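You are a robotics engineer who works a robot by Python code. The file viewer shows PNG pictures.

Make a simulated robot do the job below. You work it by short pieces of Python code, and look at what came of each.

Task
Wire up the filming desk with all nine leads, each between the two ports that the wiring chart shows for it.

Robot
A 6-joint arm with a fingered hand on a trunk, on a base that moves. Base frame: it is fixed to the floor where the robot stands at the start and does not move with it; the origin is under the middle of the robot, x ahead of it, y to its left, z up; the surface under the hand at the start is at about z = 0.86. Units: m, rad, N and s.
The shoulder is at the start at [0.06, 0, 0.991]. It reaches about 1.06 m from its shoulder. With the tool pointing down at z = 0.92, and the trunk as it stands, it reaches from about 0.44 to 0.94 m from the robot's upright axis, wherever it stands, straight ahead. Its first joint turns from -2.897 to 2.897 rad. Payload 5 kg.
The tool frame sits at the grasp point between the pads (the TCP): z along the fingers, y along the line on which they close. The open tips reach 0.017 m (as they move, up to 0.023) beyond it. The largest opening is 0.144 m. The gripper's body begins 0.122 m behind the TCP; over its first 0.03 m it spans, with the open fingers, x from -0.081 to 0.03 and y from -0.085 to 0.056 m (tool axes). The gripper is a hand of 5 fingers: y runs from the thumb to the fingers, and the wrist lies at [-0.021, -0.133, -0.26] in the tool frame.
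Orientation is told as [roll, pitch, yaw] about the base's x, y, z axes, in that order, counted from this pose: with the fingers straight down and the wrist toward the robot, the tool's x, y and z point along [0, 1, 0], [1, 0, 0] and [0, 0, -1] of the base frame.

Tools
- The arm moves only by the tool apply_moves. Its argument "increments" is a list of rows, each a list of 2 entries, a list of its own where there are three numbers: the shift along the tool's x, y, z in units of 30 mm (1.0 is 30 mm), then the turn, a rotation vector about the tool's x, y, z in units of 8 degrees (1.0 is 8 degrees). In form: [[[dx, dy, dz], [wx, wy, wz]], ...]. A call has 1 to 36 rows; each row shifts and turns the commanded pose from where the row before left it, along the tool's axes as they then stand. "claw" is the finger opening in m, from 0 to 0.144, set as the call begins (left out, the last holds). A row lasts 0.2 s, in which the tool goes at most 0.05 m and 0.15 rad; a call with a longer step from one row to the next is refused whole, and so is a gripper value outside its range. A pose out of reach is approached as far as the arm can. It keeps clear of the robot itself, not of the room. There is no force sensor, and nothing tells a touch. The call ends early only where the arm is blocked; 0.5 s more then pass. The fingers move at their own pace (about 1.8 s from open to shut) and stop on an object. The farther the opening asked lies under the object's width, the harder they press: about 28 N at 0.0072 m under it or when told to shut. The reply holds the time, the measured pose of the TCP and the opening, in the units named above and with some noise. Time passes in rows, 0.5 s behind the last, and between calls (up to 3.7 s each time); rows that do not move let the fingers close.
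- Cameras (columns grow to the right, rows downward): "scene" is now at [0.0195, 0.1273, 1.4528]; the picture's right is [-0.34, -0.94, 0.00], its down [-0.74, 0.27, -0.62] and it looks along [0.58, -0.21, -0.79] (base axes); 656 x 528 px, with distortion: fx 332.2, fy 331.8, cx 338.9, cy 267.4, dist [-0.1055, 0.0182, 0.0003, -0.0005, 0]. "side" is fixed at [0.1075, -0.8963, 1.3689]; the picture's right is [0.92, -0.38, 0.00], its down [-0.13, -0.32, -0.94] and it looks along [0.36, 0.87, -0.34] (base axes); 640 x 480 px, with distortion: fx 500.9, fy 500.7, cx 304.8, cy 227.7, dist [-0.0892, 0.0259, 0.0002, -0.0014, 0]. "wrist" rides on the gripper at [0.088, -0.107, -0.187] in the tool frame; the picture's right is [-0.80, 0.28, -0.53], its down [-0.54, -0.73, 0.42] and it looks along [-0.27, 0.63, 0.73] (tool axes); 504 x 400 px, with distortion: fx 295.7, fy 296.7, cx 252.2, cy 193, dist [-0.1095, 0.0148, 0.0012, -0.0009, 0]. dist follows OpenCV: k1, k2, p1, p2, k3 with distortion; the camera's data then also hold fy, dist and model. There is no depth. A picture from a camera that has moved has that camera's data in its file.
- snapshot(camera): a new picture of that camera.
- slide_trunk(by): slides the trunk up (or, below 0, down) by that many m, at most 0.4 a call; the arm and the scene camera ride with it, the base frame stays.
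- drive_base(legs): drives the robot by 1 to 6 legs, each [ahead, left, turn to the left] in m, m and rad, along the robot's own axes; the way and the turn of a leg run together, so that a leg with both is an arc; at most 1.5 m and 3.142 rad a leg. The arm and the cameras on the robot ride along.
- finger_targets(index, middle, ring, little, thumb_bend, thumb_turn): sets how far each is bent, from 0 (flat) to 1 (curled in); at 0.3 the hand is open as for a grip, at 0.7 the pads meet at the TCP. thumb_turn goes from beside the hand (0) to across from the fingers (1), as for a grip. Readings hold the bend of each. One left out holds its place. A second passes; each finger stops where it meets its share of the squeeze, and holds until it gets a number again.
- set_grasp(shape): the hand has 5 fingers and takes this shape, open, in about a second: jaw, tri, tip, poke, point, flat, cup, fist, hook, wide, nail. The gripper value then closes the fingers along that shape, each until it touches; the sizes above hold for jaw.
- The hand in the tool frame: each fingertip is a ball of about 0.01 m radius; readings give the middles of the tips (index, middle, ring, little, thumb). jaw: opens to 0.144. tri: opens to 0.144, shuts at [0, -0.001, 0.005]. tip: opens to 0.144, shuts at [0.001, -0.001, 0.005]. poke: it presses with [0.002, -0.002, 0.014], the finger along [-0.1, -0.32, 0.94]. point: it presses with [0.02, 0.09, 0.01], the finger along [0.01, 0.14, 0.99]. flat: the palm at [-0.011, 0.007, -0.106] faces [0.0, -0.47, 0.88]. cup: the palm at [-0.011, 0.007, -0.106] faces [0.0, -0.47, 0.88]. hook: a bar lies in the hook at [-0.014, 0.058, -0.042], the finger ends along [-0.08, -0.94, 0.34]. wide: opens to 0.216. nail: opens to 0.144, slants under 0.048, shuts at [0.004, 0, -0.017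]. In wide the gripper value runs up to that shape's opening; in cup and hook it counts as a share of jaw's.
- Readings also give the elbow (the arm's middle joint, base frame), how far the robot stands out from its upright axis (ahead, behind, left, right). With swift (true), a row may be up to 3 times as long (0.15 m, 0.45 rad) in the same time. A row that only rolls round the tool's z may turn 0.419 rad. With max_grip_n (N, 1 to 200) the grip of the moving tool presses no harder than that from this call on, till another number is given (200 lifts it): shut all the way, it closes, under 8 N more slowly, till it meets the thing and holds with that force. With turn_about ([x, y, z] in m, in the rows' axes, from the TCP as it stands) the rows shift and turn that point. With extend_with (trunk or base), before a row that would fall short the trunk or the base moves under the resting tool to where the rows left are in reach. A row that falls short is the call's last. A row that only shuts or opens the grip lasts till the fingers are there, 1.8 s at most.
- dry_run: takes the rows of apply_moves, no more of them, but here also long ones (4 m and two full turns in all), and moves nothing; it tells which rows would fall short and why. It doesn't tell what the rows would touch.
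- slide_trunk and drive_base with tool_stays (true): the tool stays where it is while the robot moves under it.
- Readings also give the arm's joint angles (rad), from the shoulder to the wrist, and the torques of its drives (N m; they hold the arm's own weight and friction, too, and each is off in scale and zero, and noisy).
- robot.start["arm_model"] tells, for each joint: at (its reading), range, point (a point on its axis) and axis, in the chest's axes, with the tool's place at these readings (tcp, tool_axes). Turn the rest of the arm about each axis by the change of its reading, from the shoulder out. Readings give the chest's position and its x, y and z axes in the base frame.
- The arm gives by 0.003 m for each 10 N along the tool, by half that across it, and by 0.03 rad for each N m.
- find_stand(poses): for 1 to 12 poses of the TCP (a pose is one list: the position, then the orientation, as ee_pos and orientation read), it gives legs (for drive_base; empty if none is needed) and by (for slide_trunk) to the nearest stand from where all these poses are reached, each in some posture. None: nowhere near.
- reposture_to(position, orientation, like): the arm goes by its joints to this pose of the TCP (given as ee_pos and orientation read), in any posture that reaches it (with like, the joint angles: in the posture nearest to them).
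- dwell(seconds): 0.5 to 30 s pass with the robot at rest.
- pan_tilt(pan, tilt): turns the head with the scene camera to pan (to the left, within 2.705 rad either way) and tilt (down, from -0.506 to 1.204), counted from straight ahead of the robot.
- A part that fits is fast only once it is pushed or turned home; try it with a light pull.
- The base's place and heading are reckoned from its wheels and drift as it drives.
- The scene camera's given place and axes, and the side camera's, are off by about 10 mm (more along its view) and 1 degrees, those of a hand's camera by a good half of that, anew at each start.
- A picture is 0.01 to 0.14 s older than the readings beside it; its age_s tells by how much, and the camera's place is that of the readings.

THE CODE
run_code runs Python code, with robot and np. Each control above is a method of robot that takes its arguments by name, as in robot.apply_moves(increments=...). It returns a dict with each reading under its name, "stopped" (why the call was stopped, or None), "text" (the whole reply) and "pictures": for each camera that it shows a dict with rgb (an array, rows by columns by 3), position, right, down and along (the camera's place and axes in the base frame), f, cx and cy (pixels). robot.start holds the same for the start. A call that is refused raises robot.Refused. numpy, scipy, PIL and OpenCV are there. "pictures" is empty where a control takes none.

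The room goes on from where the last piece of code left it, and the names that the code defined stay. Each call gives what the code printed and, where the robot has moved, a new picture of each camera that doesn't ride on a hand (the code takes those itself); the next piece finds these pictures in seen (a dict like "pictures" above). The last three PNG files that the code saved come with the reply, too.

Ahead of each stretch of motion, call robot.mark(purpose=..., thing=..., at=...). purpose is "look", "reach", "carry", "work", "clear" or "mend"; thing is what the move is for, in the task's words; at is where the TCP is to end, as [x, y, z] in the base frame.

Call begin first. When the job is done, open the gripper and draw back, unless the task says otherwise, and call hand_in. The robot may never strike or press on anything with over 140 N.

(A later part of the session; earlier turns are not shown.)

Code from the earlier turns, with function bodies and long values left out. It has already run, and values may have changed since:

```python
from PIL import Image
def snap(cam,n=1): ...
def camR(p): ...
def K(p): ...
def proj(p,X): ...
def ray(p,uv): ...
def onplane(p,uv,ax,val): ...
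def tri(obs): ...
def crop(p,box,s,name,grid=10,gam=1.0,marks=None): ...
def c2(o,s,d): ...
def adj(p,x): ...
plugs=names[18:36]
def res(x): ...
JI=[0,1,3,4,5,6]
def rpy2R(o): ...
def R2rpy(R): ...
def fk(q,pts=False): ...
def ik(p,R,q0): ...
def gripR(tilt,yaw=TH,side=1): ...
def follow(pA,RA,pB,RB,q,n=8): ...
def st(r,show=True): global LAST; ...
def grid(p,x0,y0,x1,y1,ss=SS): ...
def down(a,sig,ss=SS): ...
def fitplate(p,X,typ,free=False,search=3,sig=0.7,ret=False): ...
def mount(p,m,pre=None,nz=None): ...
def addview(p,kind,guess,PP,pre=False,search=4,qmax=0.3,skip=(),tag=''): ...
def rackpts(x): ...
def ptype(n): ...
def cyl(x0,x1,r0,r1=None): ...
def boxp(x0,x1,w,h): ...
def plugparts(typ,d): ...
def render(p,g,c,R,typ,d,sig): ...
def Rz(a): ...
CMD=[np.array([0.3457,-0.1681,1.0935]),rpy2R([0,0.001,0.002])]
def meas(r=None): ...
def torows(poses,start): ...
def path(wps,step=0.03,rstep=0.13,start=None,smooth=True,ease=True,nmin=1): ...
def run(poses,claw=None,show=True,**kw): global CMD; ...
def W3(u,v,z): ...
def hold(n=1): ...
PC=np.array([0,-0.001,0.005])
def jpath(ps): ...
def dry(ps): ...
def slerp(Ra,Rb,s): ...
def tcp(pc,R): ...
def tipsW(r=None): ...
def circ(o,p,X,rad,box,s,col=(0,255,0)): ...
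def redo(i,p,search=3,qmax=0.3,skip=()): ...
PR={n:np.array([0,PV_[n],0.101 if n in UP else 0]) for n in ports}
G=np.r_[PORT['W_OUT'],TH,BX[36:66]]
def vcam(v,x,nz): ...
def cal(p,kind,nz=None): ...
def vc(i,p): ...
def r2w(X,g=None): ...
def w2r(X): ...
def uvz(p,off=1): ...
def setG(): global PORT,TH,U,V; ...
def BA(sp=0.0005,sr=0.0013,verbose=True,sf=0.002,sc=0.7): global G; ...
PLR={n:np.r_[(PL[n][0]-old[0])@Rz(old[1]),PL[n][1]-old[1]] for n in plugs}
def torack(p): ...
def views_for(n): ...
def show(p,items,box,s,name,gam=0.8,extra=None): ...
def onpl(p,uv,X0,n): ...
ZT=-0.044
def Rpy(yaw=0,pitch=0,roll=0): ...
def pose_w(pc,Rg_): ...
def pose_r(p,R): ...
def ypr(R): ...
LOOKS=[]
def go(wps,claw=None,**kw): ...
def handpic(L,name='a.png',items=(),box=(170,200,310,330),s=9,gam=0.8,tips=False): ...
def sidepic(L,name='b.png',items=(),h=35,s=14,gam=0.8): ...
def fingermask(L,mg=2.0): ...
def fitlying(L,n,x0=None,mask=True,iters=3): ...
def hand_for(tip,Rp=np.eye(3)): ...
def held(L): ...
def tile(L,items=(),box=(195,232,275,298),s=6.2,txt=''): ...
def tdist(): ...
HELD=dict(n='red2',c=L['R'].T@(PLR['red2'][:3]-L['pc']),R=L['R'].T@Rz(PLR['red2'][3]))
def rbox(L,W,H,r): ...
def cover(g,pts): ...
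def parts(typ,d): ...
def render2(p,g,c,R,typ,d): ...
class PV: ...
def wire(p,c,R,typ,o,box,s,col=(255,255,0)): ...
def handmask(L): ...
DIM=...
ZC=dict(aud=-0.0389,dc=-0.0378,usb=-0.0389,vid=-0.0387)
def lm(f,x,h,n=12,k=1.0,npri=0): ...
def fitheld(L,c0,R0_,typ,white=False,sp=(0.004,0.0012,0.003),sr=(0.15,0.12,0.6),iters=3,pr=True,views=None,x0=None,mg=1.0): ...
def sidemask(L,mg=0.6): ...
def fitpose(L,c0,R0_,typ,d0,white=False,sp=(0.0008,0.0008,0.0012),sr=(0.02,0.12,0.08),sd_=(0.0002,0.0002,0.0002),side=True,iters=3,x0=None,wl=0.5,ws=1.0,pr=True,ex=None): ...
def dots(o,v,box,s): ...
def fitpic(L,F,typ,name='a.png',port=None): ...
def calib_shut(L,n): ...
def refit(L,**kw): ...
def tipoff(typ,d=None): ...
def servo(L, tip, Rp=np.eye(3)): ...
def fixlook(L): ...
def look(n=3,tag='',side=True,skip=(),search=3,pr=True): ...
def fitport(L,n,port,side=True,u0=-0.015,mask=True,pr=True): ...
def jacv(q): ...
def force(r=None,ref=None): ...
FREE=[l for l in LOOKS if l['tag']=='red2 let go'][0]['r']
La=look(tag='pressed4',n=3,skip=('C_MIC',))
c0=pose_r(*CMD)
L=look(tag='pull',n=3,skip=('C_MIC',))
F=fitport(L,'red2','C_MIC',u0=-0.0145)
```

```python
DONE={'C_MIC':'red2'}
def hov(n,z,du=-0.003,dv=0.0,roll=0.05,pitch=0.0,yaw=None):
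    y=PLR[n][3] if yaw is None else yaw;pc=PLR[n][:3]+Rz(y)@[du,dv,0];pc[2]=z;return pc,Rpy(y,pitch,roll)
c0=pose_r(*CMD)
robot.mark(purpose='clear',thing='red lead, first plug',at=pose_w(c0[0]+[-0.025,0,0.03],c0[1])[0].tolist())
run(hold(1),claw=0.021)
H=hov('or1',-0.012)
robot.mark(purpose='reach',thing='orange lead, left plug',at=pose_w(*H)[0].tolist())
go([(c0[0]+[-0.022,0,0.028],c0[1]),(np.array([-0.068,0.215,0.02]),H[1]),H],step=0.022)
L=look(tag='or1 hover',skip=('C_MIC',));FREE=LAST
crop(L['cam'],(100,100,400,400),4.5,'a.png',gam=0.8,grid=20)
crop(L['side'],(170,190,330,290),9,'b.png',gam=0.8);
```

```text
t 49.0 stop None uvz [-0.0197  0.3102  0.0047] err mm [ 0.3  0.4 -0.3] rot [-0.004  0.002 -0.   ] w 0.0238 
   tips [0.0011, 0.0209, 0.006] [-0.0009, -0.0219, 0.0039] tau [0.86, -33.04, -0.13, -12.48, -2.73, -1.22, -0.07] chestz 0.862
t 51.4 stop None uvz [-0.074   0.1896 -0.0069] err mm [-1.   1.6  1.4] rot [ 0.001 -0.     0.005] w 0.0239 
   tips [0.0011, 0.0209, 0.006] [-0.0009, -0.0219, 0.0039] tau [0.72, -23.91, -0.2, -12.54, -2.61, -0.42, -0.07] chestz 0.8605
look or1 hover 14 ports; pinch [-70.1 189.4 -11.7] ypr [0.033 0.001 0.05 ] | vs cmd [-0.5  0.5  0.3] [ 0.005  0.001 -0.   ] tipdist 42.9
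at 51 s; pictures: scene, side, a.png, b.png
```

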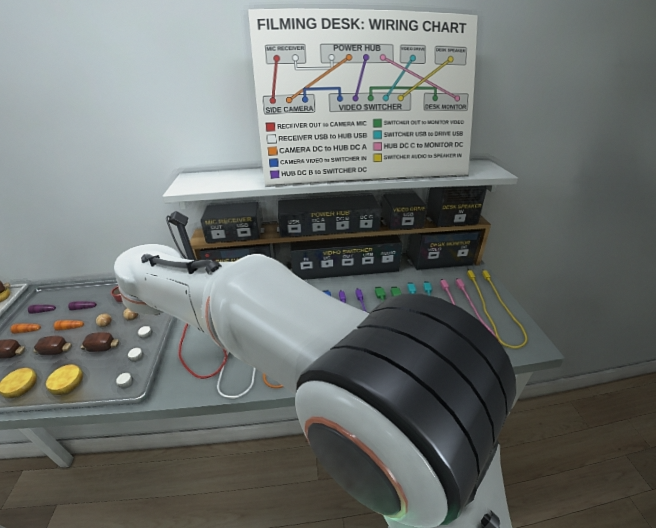

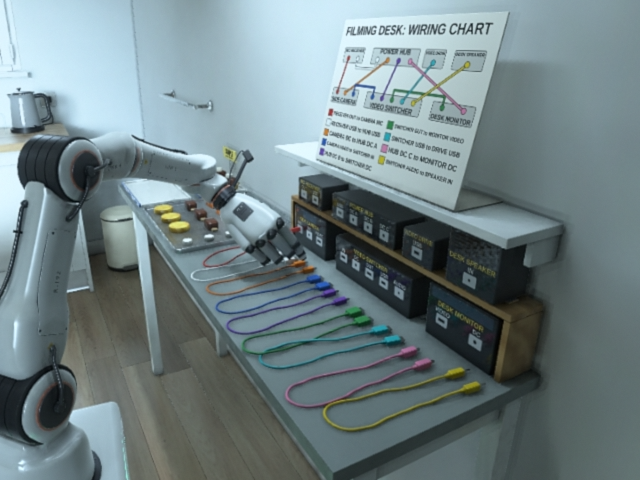

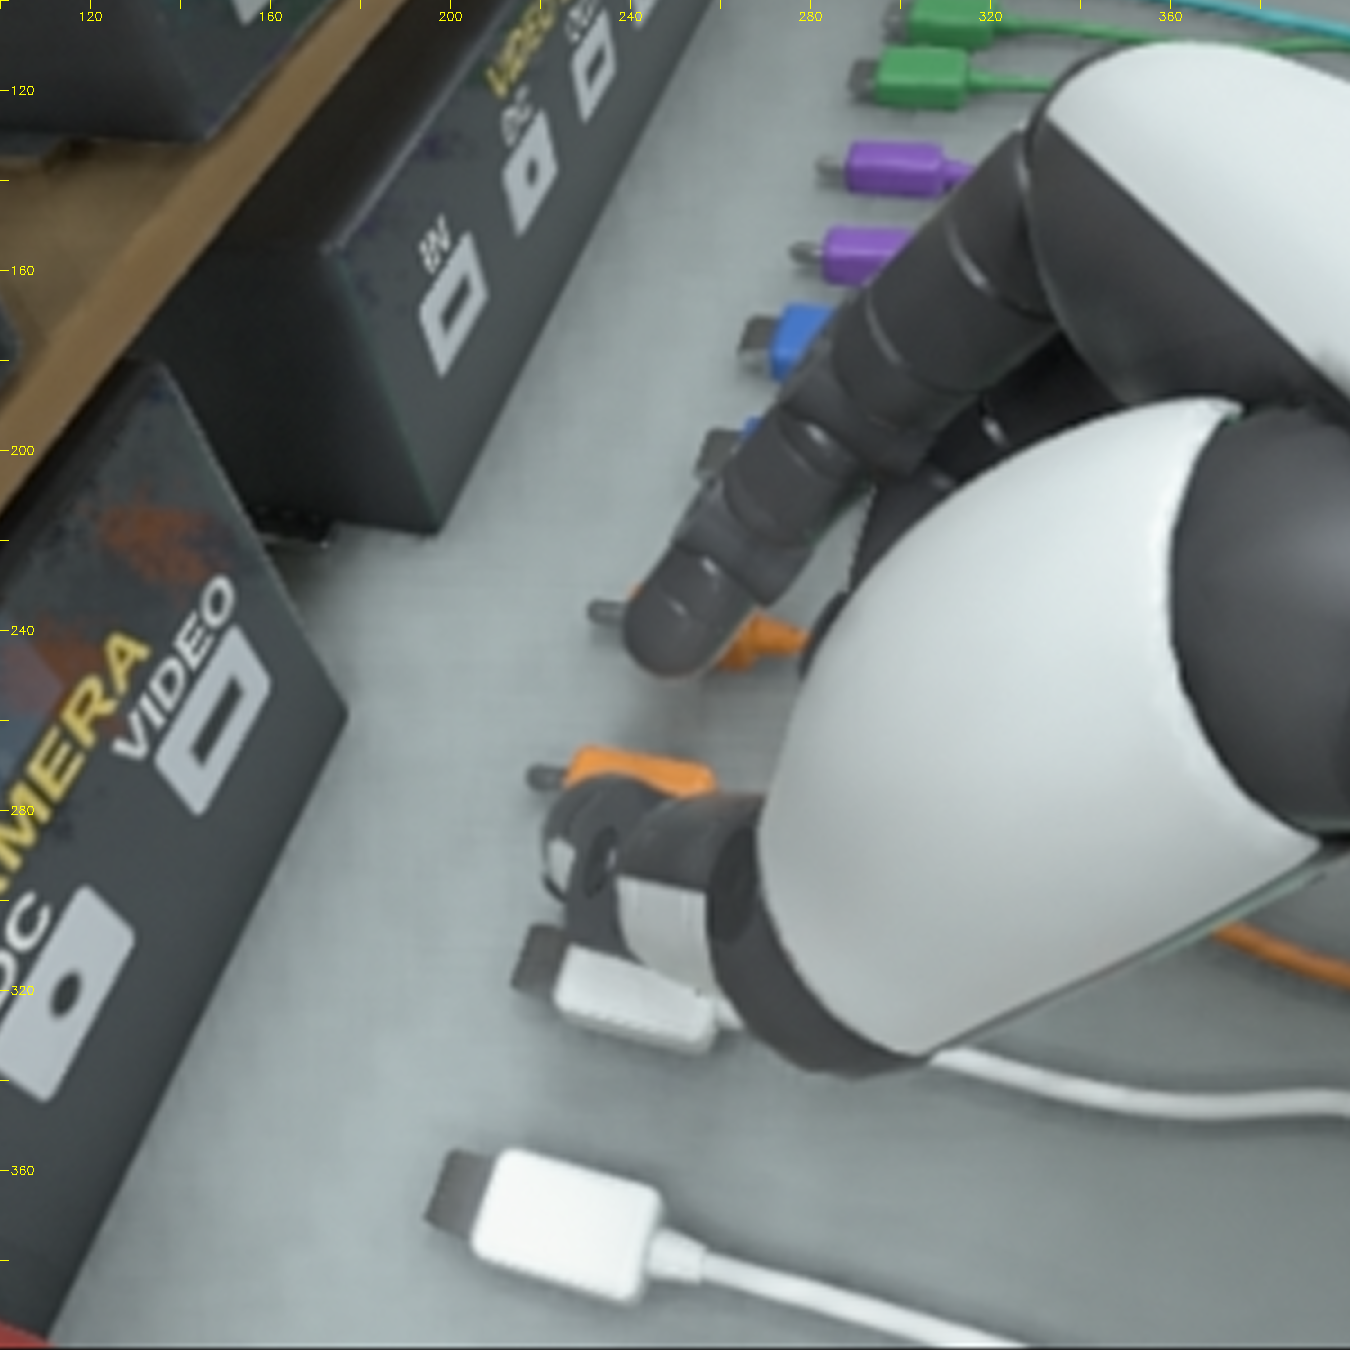

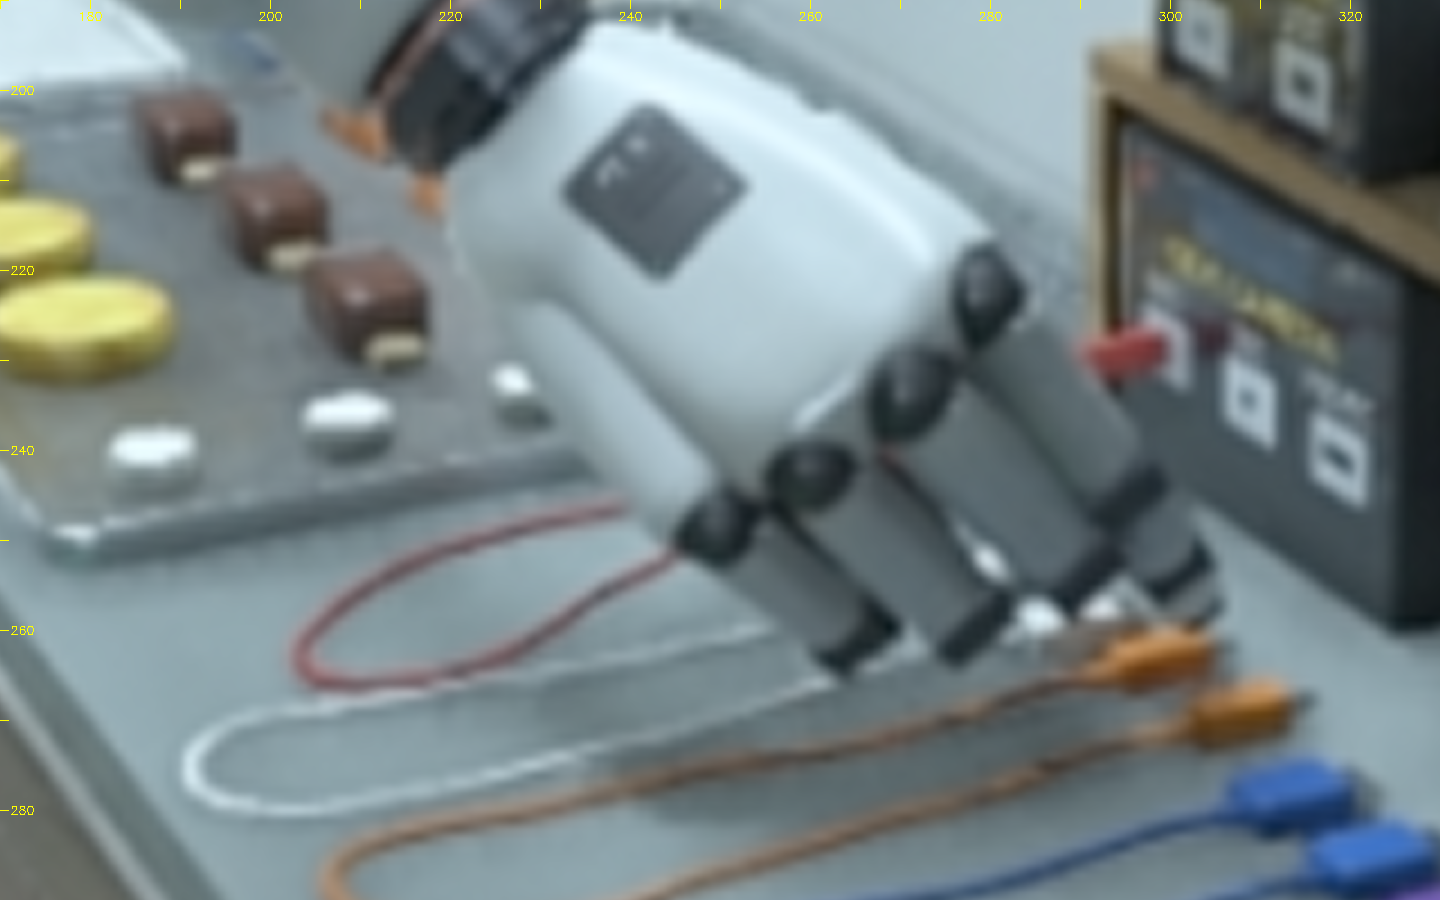

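```python
HT=dict(aud=0.0105,dc=0.012,usb=0.009,vid=0.0104)
LYING=set(plugs)-{'red2'}
def fitlying(L,n,x0=None,mask='finger',iters=3,pr=True,extra=(),ex=None):
    typ=ptype(n);x=np.array(PLR[n] if x0 is None else x0)[[0,1,3]];xs=x.copy()
    mk=dict(finger=fingermask(L,1.0),hand=handmask(L),none=lambda g:np.zeros(g.shape[:2],bool))[mask]
    for it_ in range(iters):
        c=np.r_[x[:2],ZC[typ]]
        vs=[PV(L['cam'],c,Rz(x[2]),typ,m=4,excl=mk if ex is None else (lambda g:mk(g)|ex(g)),white=n[:2]=='wh',wl=1 if n[:2]=='wh' else 0.5)]+[PV(p,c,Rz(x[2]),typ,m=3,white=n[:2]=='wh',sig=0.65,wl=1 if n[:2]=='wh' else 0.4) for p in extra]
        vs=[v for v in vs if v.ok]
        if not vs: print(n,'not seen');return np.array(PLR[n])
        x,cst,sd,r=lm(lambda x:np.r_[np.concatenate([v.res(np.r_[x[:2],ZC[typ]],Rz(x[2])) for v in vs])*0.2,(x-xs)/[0.01,0.01,0.2]],x,[1e-4,1e-4,4e-3],npri=3,k=0.5)
    out=np.r_[x[:2],ZC[typ],x[2]]
    if pr: print('lying',n,(out[:3]*1000).round(1),round(out[3],3),'moved',((x-xs)*[1e3,1e3,1]).round(2),'cost/n',round(cst/len(r)*100,1))
    return out
def edges(n):
    # lateral room from this plug's axis to the nearest neighbour's body on the thumb (+) and index (-) side
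    R=Rz(PLR[n][3]);out={1:(1,0),-1:(1,0)}
    for m in LYING-{n}:
        d=DIM[ptype(m)];C=np.array([[a*d[0]/2,b*d[1]/2,0] for a in np.linspace(-1,1,9) for b in(-1,1)])@Rz(PLR[m][3]).T+PLR[m][:3];C=(C-PLR[n][:3])@R
        C=C[(C[:,0]>-0.018)&(C[:,0]<0.003)]
        if len(C):
            sg=int(np.sign(C[:,1].mean()));e=abs(C[:,1]).min()
            if e<out[sg][0]: out[sg]=(e,HT[ptype(m)],m)
    return out
def plan(n,ze=0.0165):
    w=DIM[ptype(n)][1];E=edges(n);H=HT[ptype(n)]
    bt=lambda z,Hn:(0.011-0.65*(z-Hn))/0.76;bi=lambda z,Hn:(0.0087-0.78*(z-Hn))/0.63
    tf=w/2+0.011+0.0015;if_=w/2+0.0087+0.0015
    needT=tf+bt(0.011,E[1][1])+0.001-E[1][0];needI=if_+bi(0.0093,E[-1][1])+0.001-E[-1][0]
    te=w/2+np.sqrt(max(0.011**2-(ze-H)**2,0))+0.0005;ie=w/2+np.sqrt(max(0.0087**2-(ze-0.0017-H)**2,0))+0.0005
    print(n,'neighbours',E,'push mm thumb/index',round(needT*1e3,1),round(needI*1e3,1),'entry slack',round((E[1][0]-te-bt(ze,E[1][1]))*1e3,1),round((E[-1][0]-ie-bi(ze-0.0017,E[-1][1]))*1e3,1))
    ts=max(tf,E[1][0]+needT-bt(ze,E[1][1])) if needT>0 else tf;is_=max(if_,E[-1][0]+needI-bi(ze-0.0017,E[-1][1])) if needI>0 else if_
    return dict(entry=((te-ie)/2,te+ie),spread=((ts-is_)/2,ts+is_),final=((tf-if_)/2,tf+if_),z=ZT+ze-0.001,need=(needT,needI))
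def bias(L): return L['cmd'][0]-L['pc']
n='or1';PLR[n]=fitlying(L,n);pl=plan(n);print(pl)
def descend(n,pl,b=np.zeros(3),zf=-0.035,roll=0.05,pitch=0.0):
    if max(pl['need'])>0:
        A=hov(n,pl['z'],dv=pl['entry'][0],roll=roll,pitch=pitch);go([(A[0]+b,A[1])],claw=pl['entry'][1]-0.020,step=0.007,max_grip_n=20)
        B=hov(n,pl['z'],dv=pl['spread'][0],roll=roll,pitch=pitch);go([(B[0]+b,B[1])],claw=pl['spread'][1]-0.0215,step=0.004)
    C=hov(n,zf,dv=pl['final'][0],roll=roll,pitch=pitch);go([(C[0]+b*[1,1,0],C[1])],claw=pl['final'][1]-0.0195,step=0.0035 if max(pl['need'])>0 else 0.007,max_grip_n=20)
descend(n,pl)
L=look(tag='or1 open');print(force(),L['tips'])
PLR[n]=fitlying(L,n)
def lyingpic(L,ns,name='a.png',box=(185,195,295,335),s=8): return handpic(L,name,items=[(PLR[k][:3],Rz(PLR[k][3]),ptype(k)) for k in ns],box=box,s=s,tips=True)
lyingpic(L,['or1','or2','wh2']);
```

```text
lying or1 [-66.4 189.2 -37.8] 0.041 moved [0.21 0.2  0.01] cost/n 2.0
or1 neighbours {1: (np.float64(0.025025777133479254), 0.009, 'wh2'), -1: (np.float64(0.03315863689104441), 0.012, 'or2')} push mm thumb/index 8.1 2.0 entry slack -0.4 7.2
{'entry': (np.float64(0.0009001594029289647), np.float64(0.032974541094026796)), 'spread': (np.float64(9.721177944862353e-05), np.float64(0.04991347117794487)), 'final': (0.00115, 0.0364), 'z': -0.028499999999999998, 'need': (np.float64(0.00808738076125759), np.float64(0.00204374406133654))}
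t 52.6 stop None uvz [-0.0729  0.1891 -0.0242] err mm [-0.2  0.   0.6] rot [-0.003  0.004 -0.003] w 0.0101 
   tips [0.0008, 0.0155, 0.0054] [0.0001, -0.0184, 0.0049] tau [1.07, -24.39, -0.11, -12.37, -2.49, -0.41, -0.01] chestz 0.8604
t 58.0 stop None uvz [-0.0728  0.1891 -0.0244] err mm [-0.1  0.8  0.4] rot [-0.003  0.004 -0.003] w 0.0244 
   tips [0.0008, 0.0234, 0.0055] [0.0002, -0.0247, 0.0058] tau [0.95, -24.78, -0.31, -12.48, -2.54, -0.32, -0.06] chestz 0.8605
t 59.1 stop None uvz [-0.0729  0.1889 -0.0303] err mm [-0.2 -0.4  1. ] rot [-0.001  0.002 -0.003] w 0.0186 
   tips [0.0022, 0.0158, 0.0032] [0.0015, -0.0151, 0.0028] tau [1.19, -23.02, -0.11, -11.23, -2.06, -0.21, -0.15] chestz 0.8605
look or1 open 11 ports; pinch [-69.1 189.9 -34.6] ypr [0.041 0.002 0.049] | vs cmd [ 0.4 -0.3  0.4] [-0.     0.002 -0.001] tipdist 30.9
[-0.2 -0.7 -2.4] [[-0.0688  0.1731 -0.0316]
 [-0.0692  0.204  -0.0321]]
lying or1 [-66.4 189.9 -37.8] 0.046 moved [0.01 0.68 0.01] cost/n 3.7
at 59 s; pictures: scene, side, a.png
```

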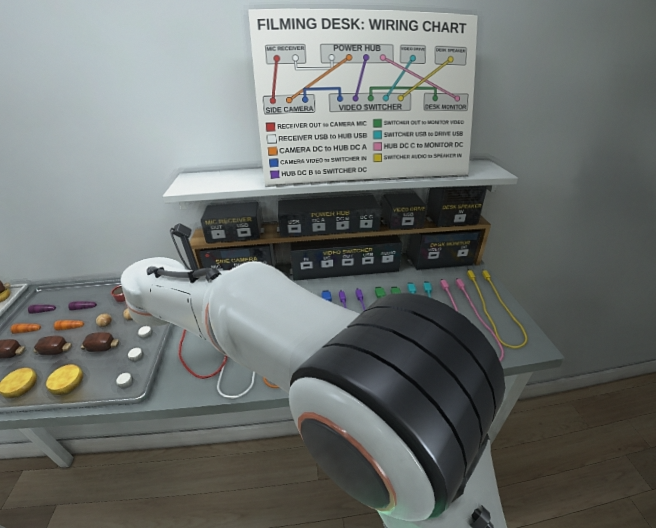

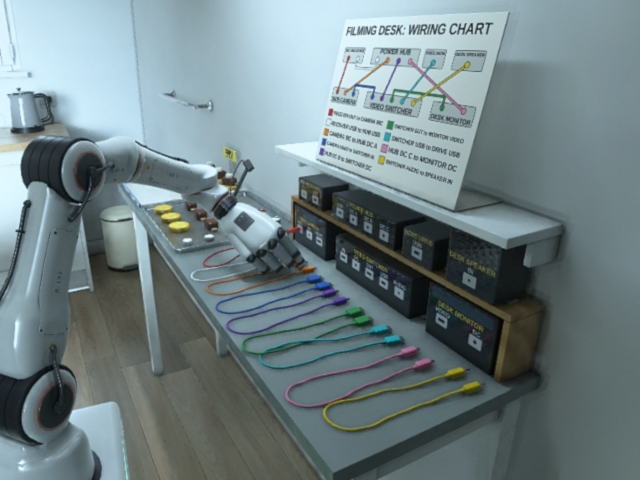

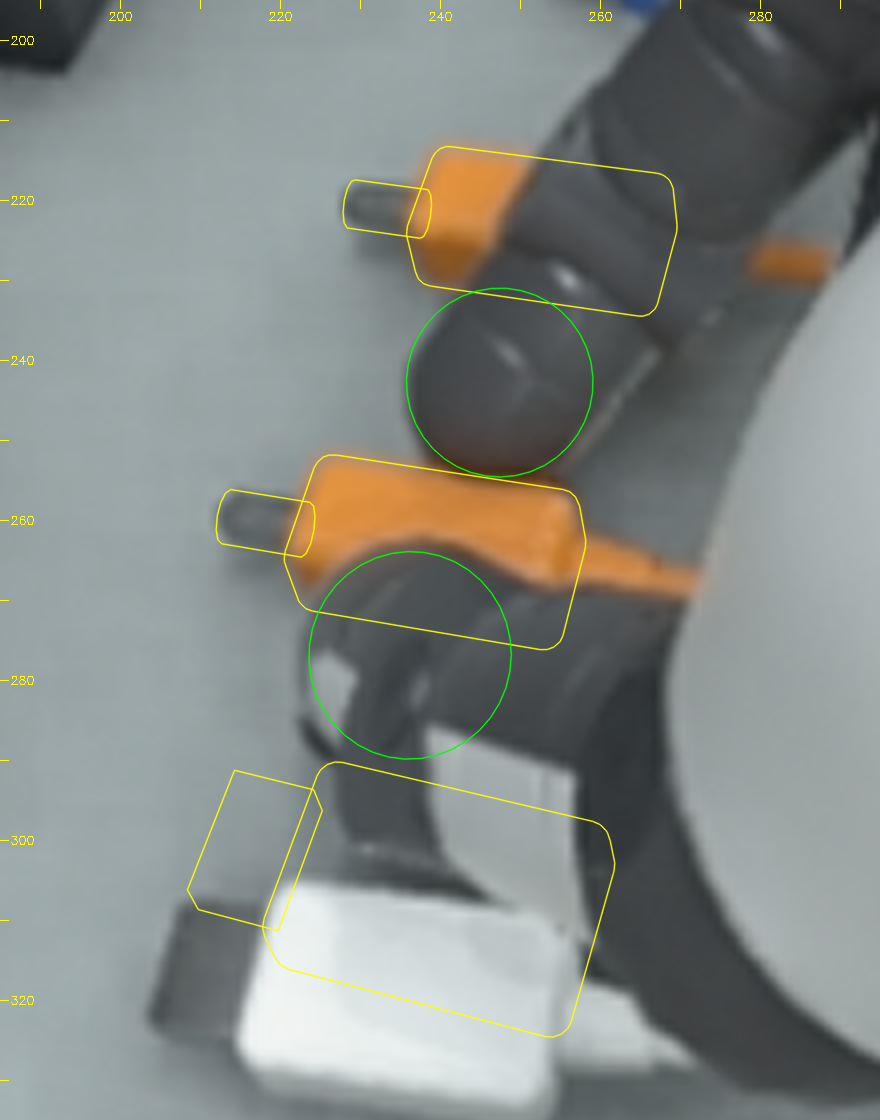

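```python
PLR['wh2']=fitlying(L,'wh2',PLR['wh2']+[0,0.010,0,0.05],mask='none',ex=lambda g:g[...,1]<303+np.maximum(0,g[...,0]-238)*0.6)
run(hold(1),claw=0.0205)
L=look(tag='or1 open2',side=False);print(force(),L['tips']);T=[tile(L)]
run(hold(1),claw=0.0,max_grip_n=8)
L=look(tag='or1 shut');print(force(),L['tips']);F=calib_shut(L,'or1');T.append(tile(L,[(F['c'],F['R'],'dc')]))
Image.fromarray(np.hstack(T)).save('a.png')
```

```text
lying wh2 [-78.  233.4 -38.9] 0.107 moved [-0.55  0.11  0.06] cost/n 6.3
t 59.7 stop None uvz [-0.073   0.1886 -0.0304] err mm [-0.2 -0.7  0.9] rot [-0.001  0.002 -0.003] w 0.0196 
   tips [0.002, 0.0159, 0.0036] [0.0016, -0.0161, 0.0024] tau [1.2, -22.91, 0.08, -10.95, -2.12, -0.38, -0.1] chestz 0.8605
look or1 open2 11 ports; pinch [-69.1 189.6 -34.7] ypr [0.041 0.003 0.049] | vs cmd [ 0.3 -0.6  0.3] [-0.001  0.003 -0.001] tipdist 32.0
[ 0.7 -0.6 -2.9] [[-0.0687  0.1727 -0.0322]
 [-0.0695  0.2047 -0.0319]]
t 60.6 stop None uvz [-0.0728  0.189  -0.0304] err mm [-0.1 -0.3  0.9] rot [-0.001  0.002 -0.003] w 0.0161 
   tips [0.0021, 0.0149, 0.0051] [0.0017, -0.0142, 0.0025] tau [1.43, -23.25, -0.08, -10.72, -2.05, -0.08, -0.14] chestz 0.8605
look or1 shut 11 ports; pinch [-69.  190.  -34.7] ypr [0.041 0.003 0.05 ] | vs cmd [ 0.5 -0.3  0.3] [-0.     0.003 -0.   ] tipdist 29.2
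[-0.4 -1.3 -2.5] [[-0.0675  0.1741 -0.0333]
 [-0.0692  0.2032 -0.0318]]
fit c [-65.9 189.3 -37.8] ypr [0.028 0.    0.002] TIP [-43.5 190.  -37.8] d [ 0.5 -0.5  0. ] [-0.019  0.     0.002] [-0.2 -0.4  0. ] cost 33.7 sd [0.16 0.16 0.05 0.01 0.   0.03]
in hand [ 3.1 -0.9 -3. ] [-0.013 -0.003 -0.048]
at 61 s; pictures: scene, side, a.png
```

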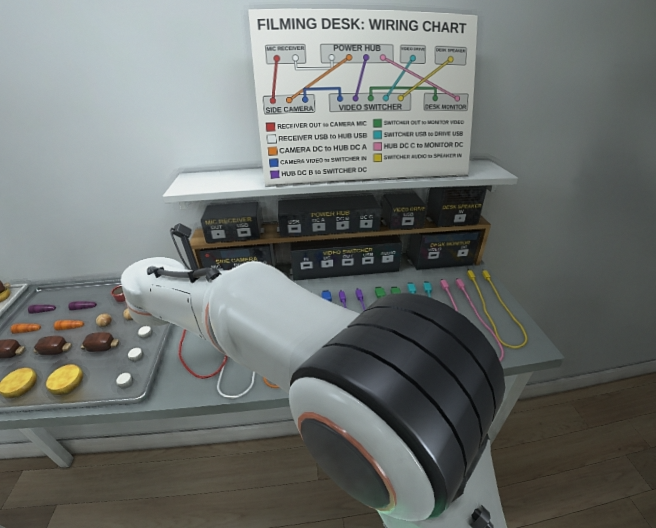

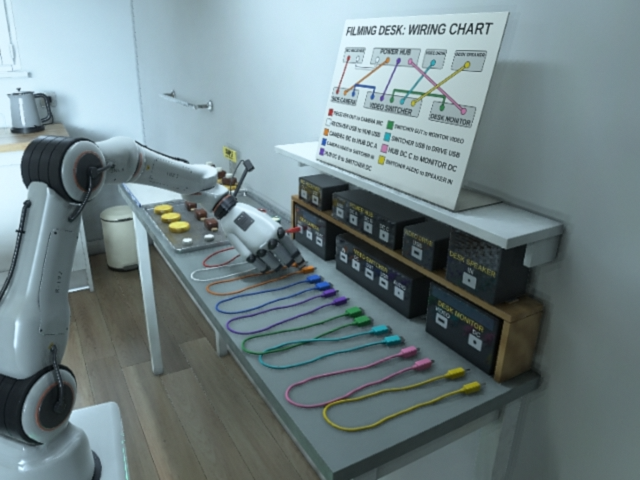

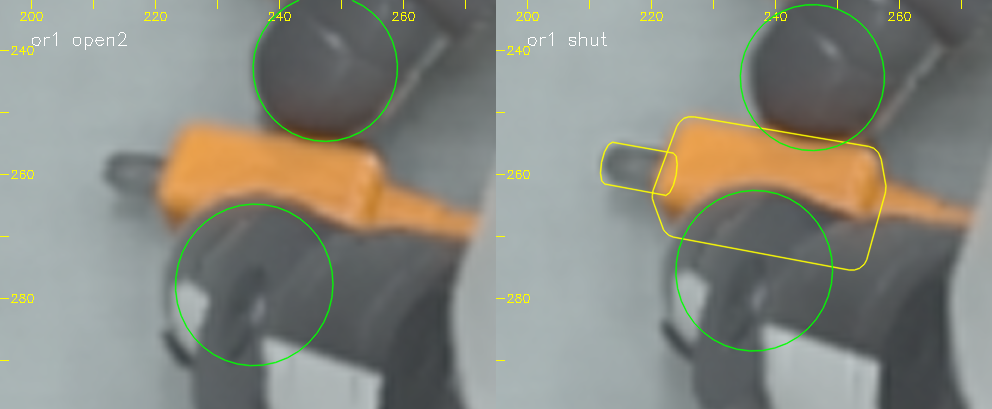

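```python
def carry(port,what,via=(),lift=0.018,u=-0.007,step=0.016,back=0.014):
    LYING.discard(HELD['n']);pc,Rh=hand_for(PR[port]+[u,0,0]);c0=pose_r(*CMD)
    robot.mark(purpose='carry',thing=what,at=pose_w(pc,Rh)[0].tolist())
    first=[pose_w(c0[0]+[0,0,z],c0[1]) for z in(0.003,0.009)]
    mid=[(np.array(p),slerp(c0[1],Rh,(i+1)/(len(via)+1))) for i,p in enumerate(via)]
    ps=first+path([pose_w(c0[0]+[0,0,lift],c0[1])]+[pose_w(*m) for m in mid]+[pose_w(pc-[back,0,0],Rh)],step=step,start=first[-1])
    ps+=[pose_w(pc-[back*f,0,0],Rh) for f in(0.55,0.22,0)]
    for i in range(0,len(ps),36): run(ps[i:i+36])
    global FREE
    FREE=LAST
    L=look(tag=HELD['n']+' pre',n=4,skip=tuple(DONE)+(port,));F=refit(L);fitpic(L,F,ptype(HELD['n']),port=port);return L,F
L,F=carry('C_DC','orange lead, first plug to the camera DC port',via=[(-0.062,0.215,0.0)])
```

```text
t 63.5 stop None uvz [-0.0338  0.2592  0.0058] err mm [ 1.9 -0.7 -1. ] rot [ 0.003 -0.005  0.   ] w 0.0135 
   tips [0.0009, 0.0168, 0.0044] [0.0016, -0.0155, 0.0036] tau [0.77, -29.46, -0.18, -13.04, -2.73, -0.75, -0.07] chestz 0.8605
look or1 pre 9 ports; pinch [-30.6 260.    2.2] ypr [ 0.016 -0.001  0.049] | vs cmd [ 1.9 -0.7 -0.9] [ 0.003 -0.004  0.001] tipdist 32.3
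fit c [-27.5 259.6  -0.5] ypr [-0.003 -0.041 -0.055] TIP [ -5.2 259.5   0.4] d [-0.2  0.5  0.3] [-0.005 -0.037 -0.056] [-0.1 -0.1 -0. ] cost 65.8 sd [0.25 0.28 0.44 0.01 0.02 0.03]
at 64 s; pictures: scene, side, a.png
```

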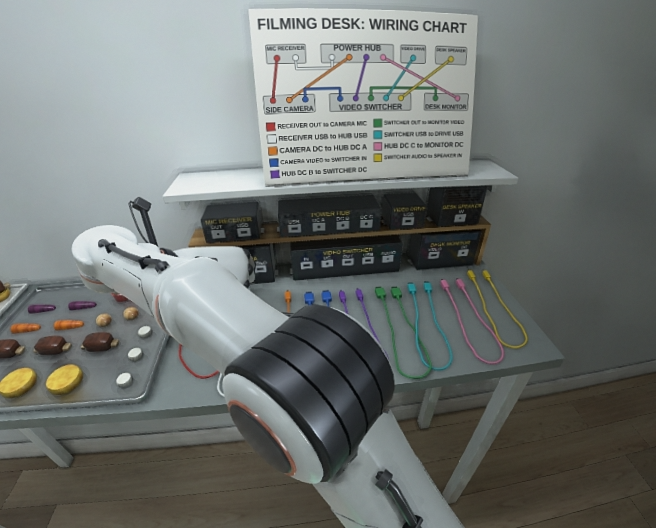

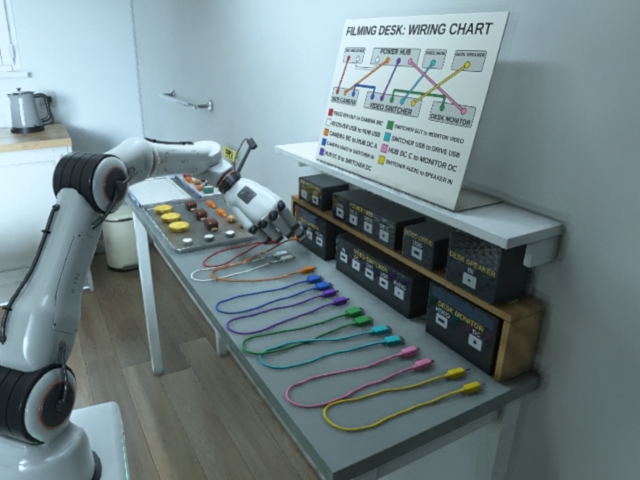

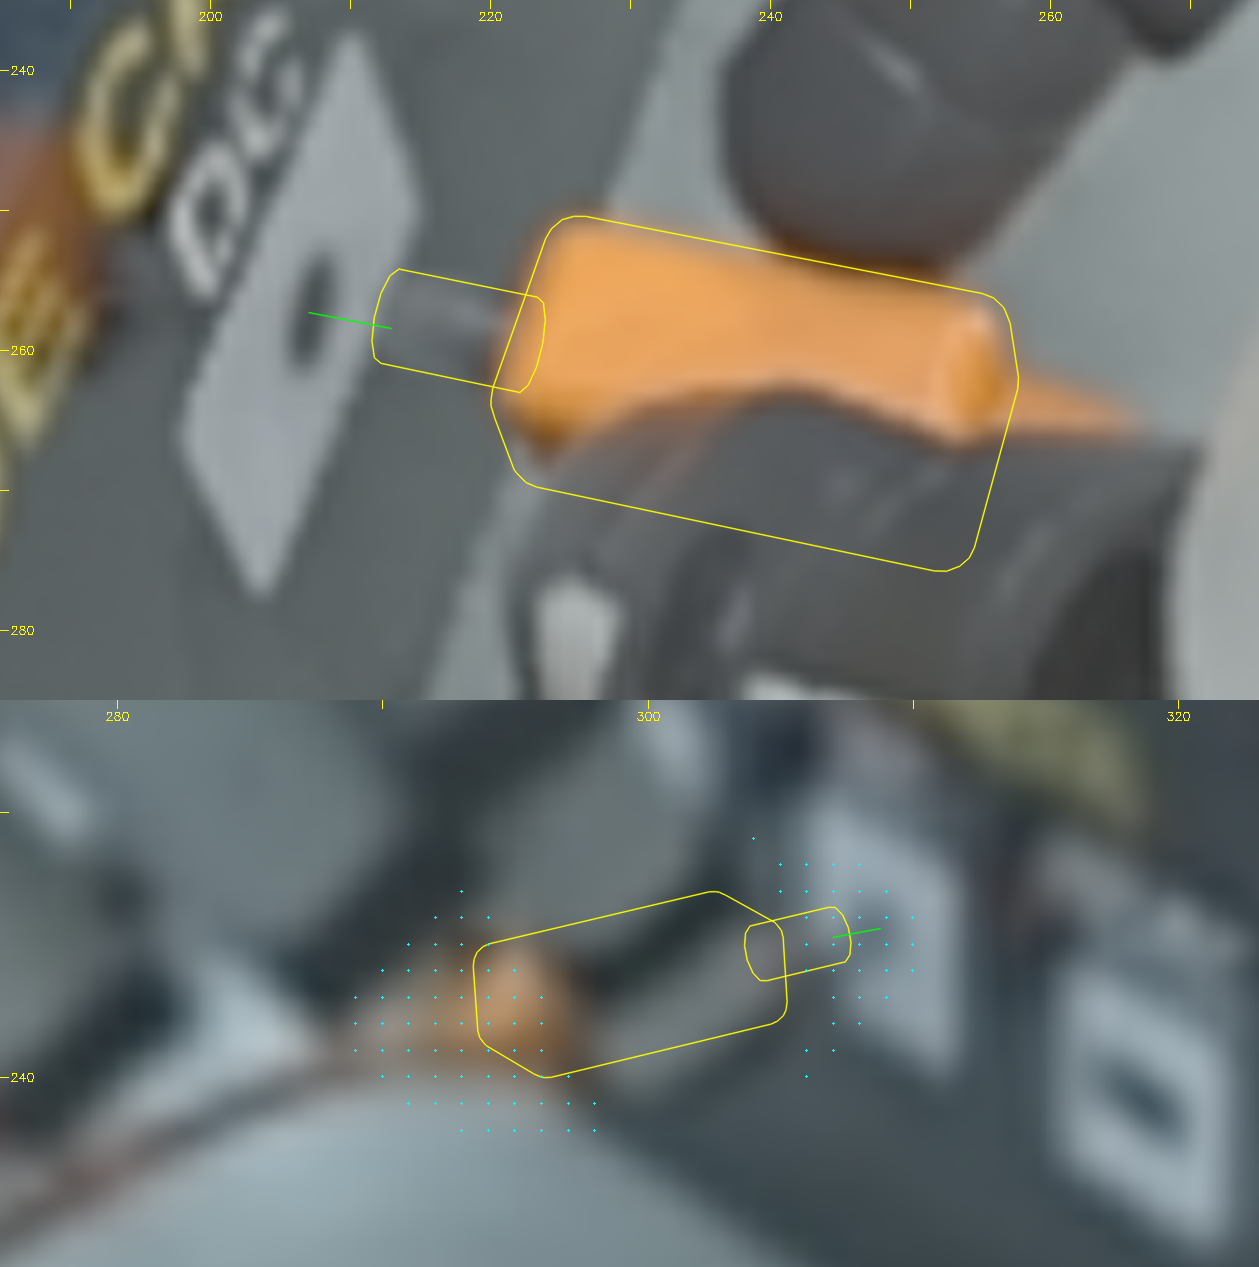

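```python
def enter(L,port,what,us,Rp=None,off=(0,0)):
    P=PR[port]+[0,off[0],off[1]];Rp=np.eye(3) if Rp is None else Rp
    robot.mark(purpose='work',thing=what,at=pose_w(*servo(L,P+[HELD['d'][3],0,0],Rp))[0].tolist())
    run([pose_w(*servo(L,P+[u/1000,0,0],Rp)) for u in us])
    L=look(tag=HELD['n']+' enter',n=3,skip=tuple(DONE)+(port,));print('force',force());F=refit(L,sp=(0.003,0.001,0.0012));fitpic(L,F,ptype(HELD['n']),port=port);return L,F
L,F=enter(L,'C_DC','orange lead: plug into the camera DC port',(-4.5,-2.5,-0.5,1.5,3.5,5.5),Rp=Rpy(0,-0.02,-0.04))
```

```text
t 65.2 stop None uvz [-0.0247  0.2608  0.0045] err mm [ 0.2  0.5 -2.5] rot [-0.004 -0.004 -0.001] w 0.0094 
   tips [0.0006, 0.0152, 0.0059] [-0.0003, -0.0141, 0.0033] tau [0.93, -31.05, -0.17, -12.51, -2.61, -1.0, 0.0] chestz 0.8605
look or1 enter 7 ports; pinch [-20.7 260.6   0.9] ypr [0.017 0.021 0.059] | vs cmd [ 1.1 -0.5 -2.3] [ 0.001 -0.002 -0.004] tipdist 29.4
force [ 0.7  0.4 -0.3]
fit c [-17.7 260.1  -2.2] ypr [0.009 0.141 0.028] TIP [  4.4 260.3  -5.4] d [0.4 0.1 0.2] [0.004 0.122 0.016] [-0.  0.  0.] cost 35.4 sd [0.62 0.62 0.95 0.02 0.05 0.07]
at 65 s; pictures: scene, side, a.png
```

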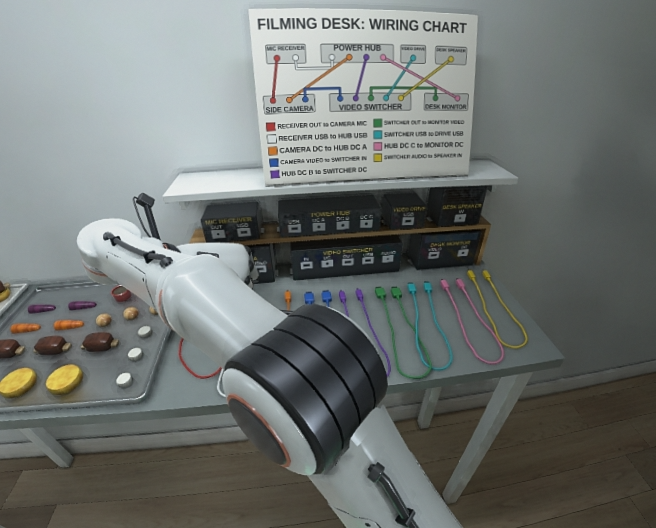

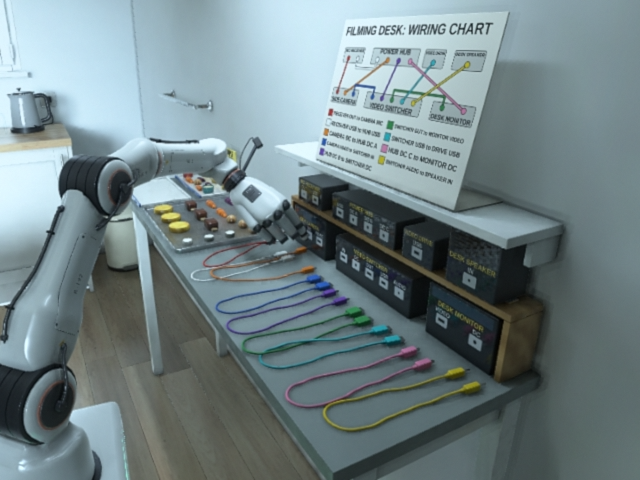

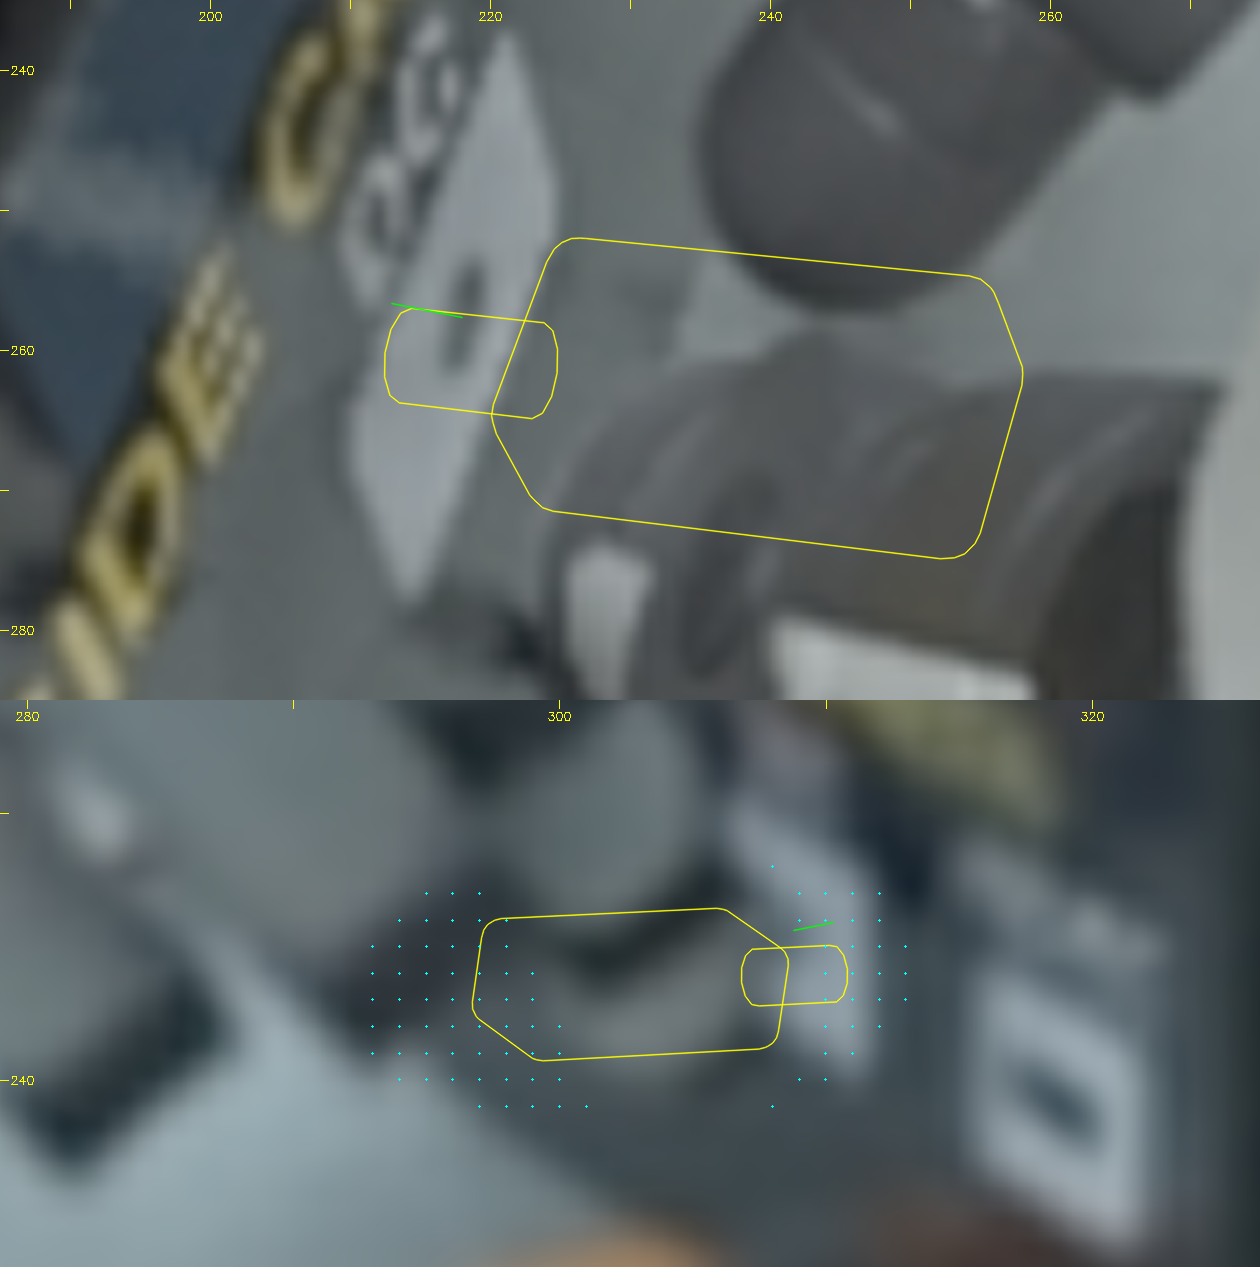

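```python
Dn=torack(cal(snap('side',6),'side'));Wn=snap('wrist',3)
crop(Dn,(190,215,350,305),9,'a.png',gam=0.8);crop(Wn,(130,150,430,400),4.5,'b.png',gam=0.7,grid=20)
Sn=torack(cal(snap('scene',3),'scene'));crop(Sn,(170,250,330,400),7,'c.png',gam=0.8);
```

```text
at 65 s; pictures: a.png, b.png, c.png
```

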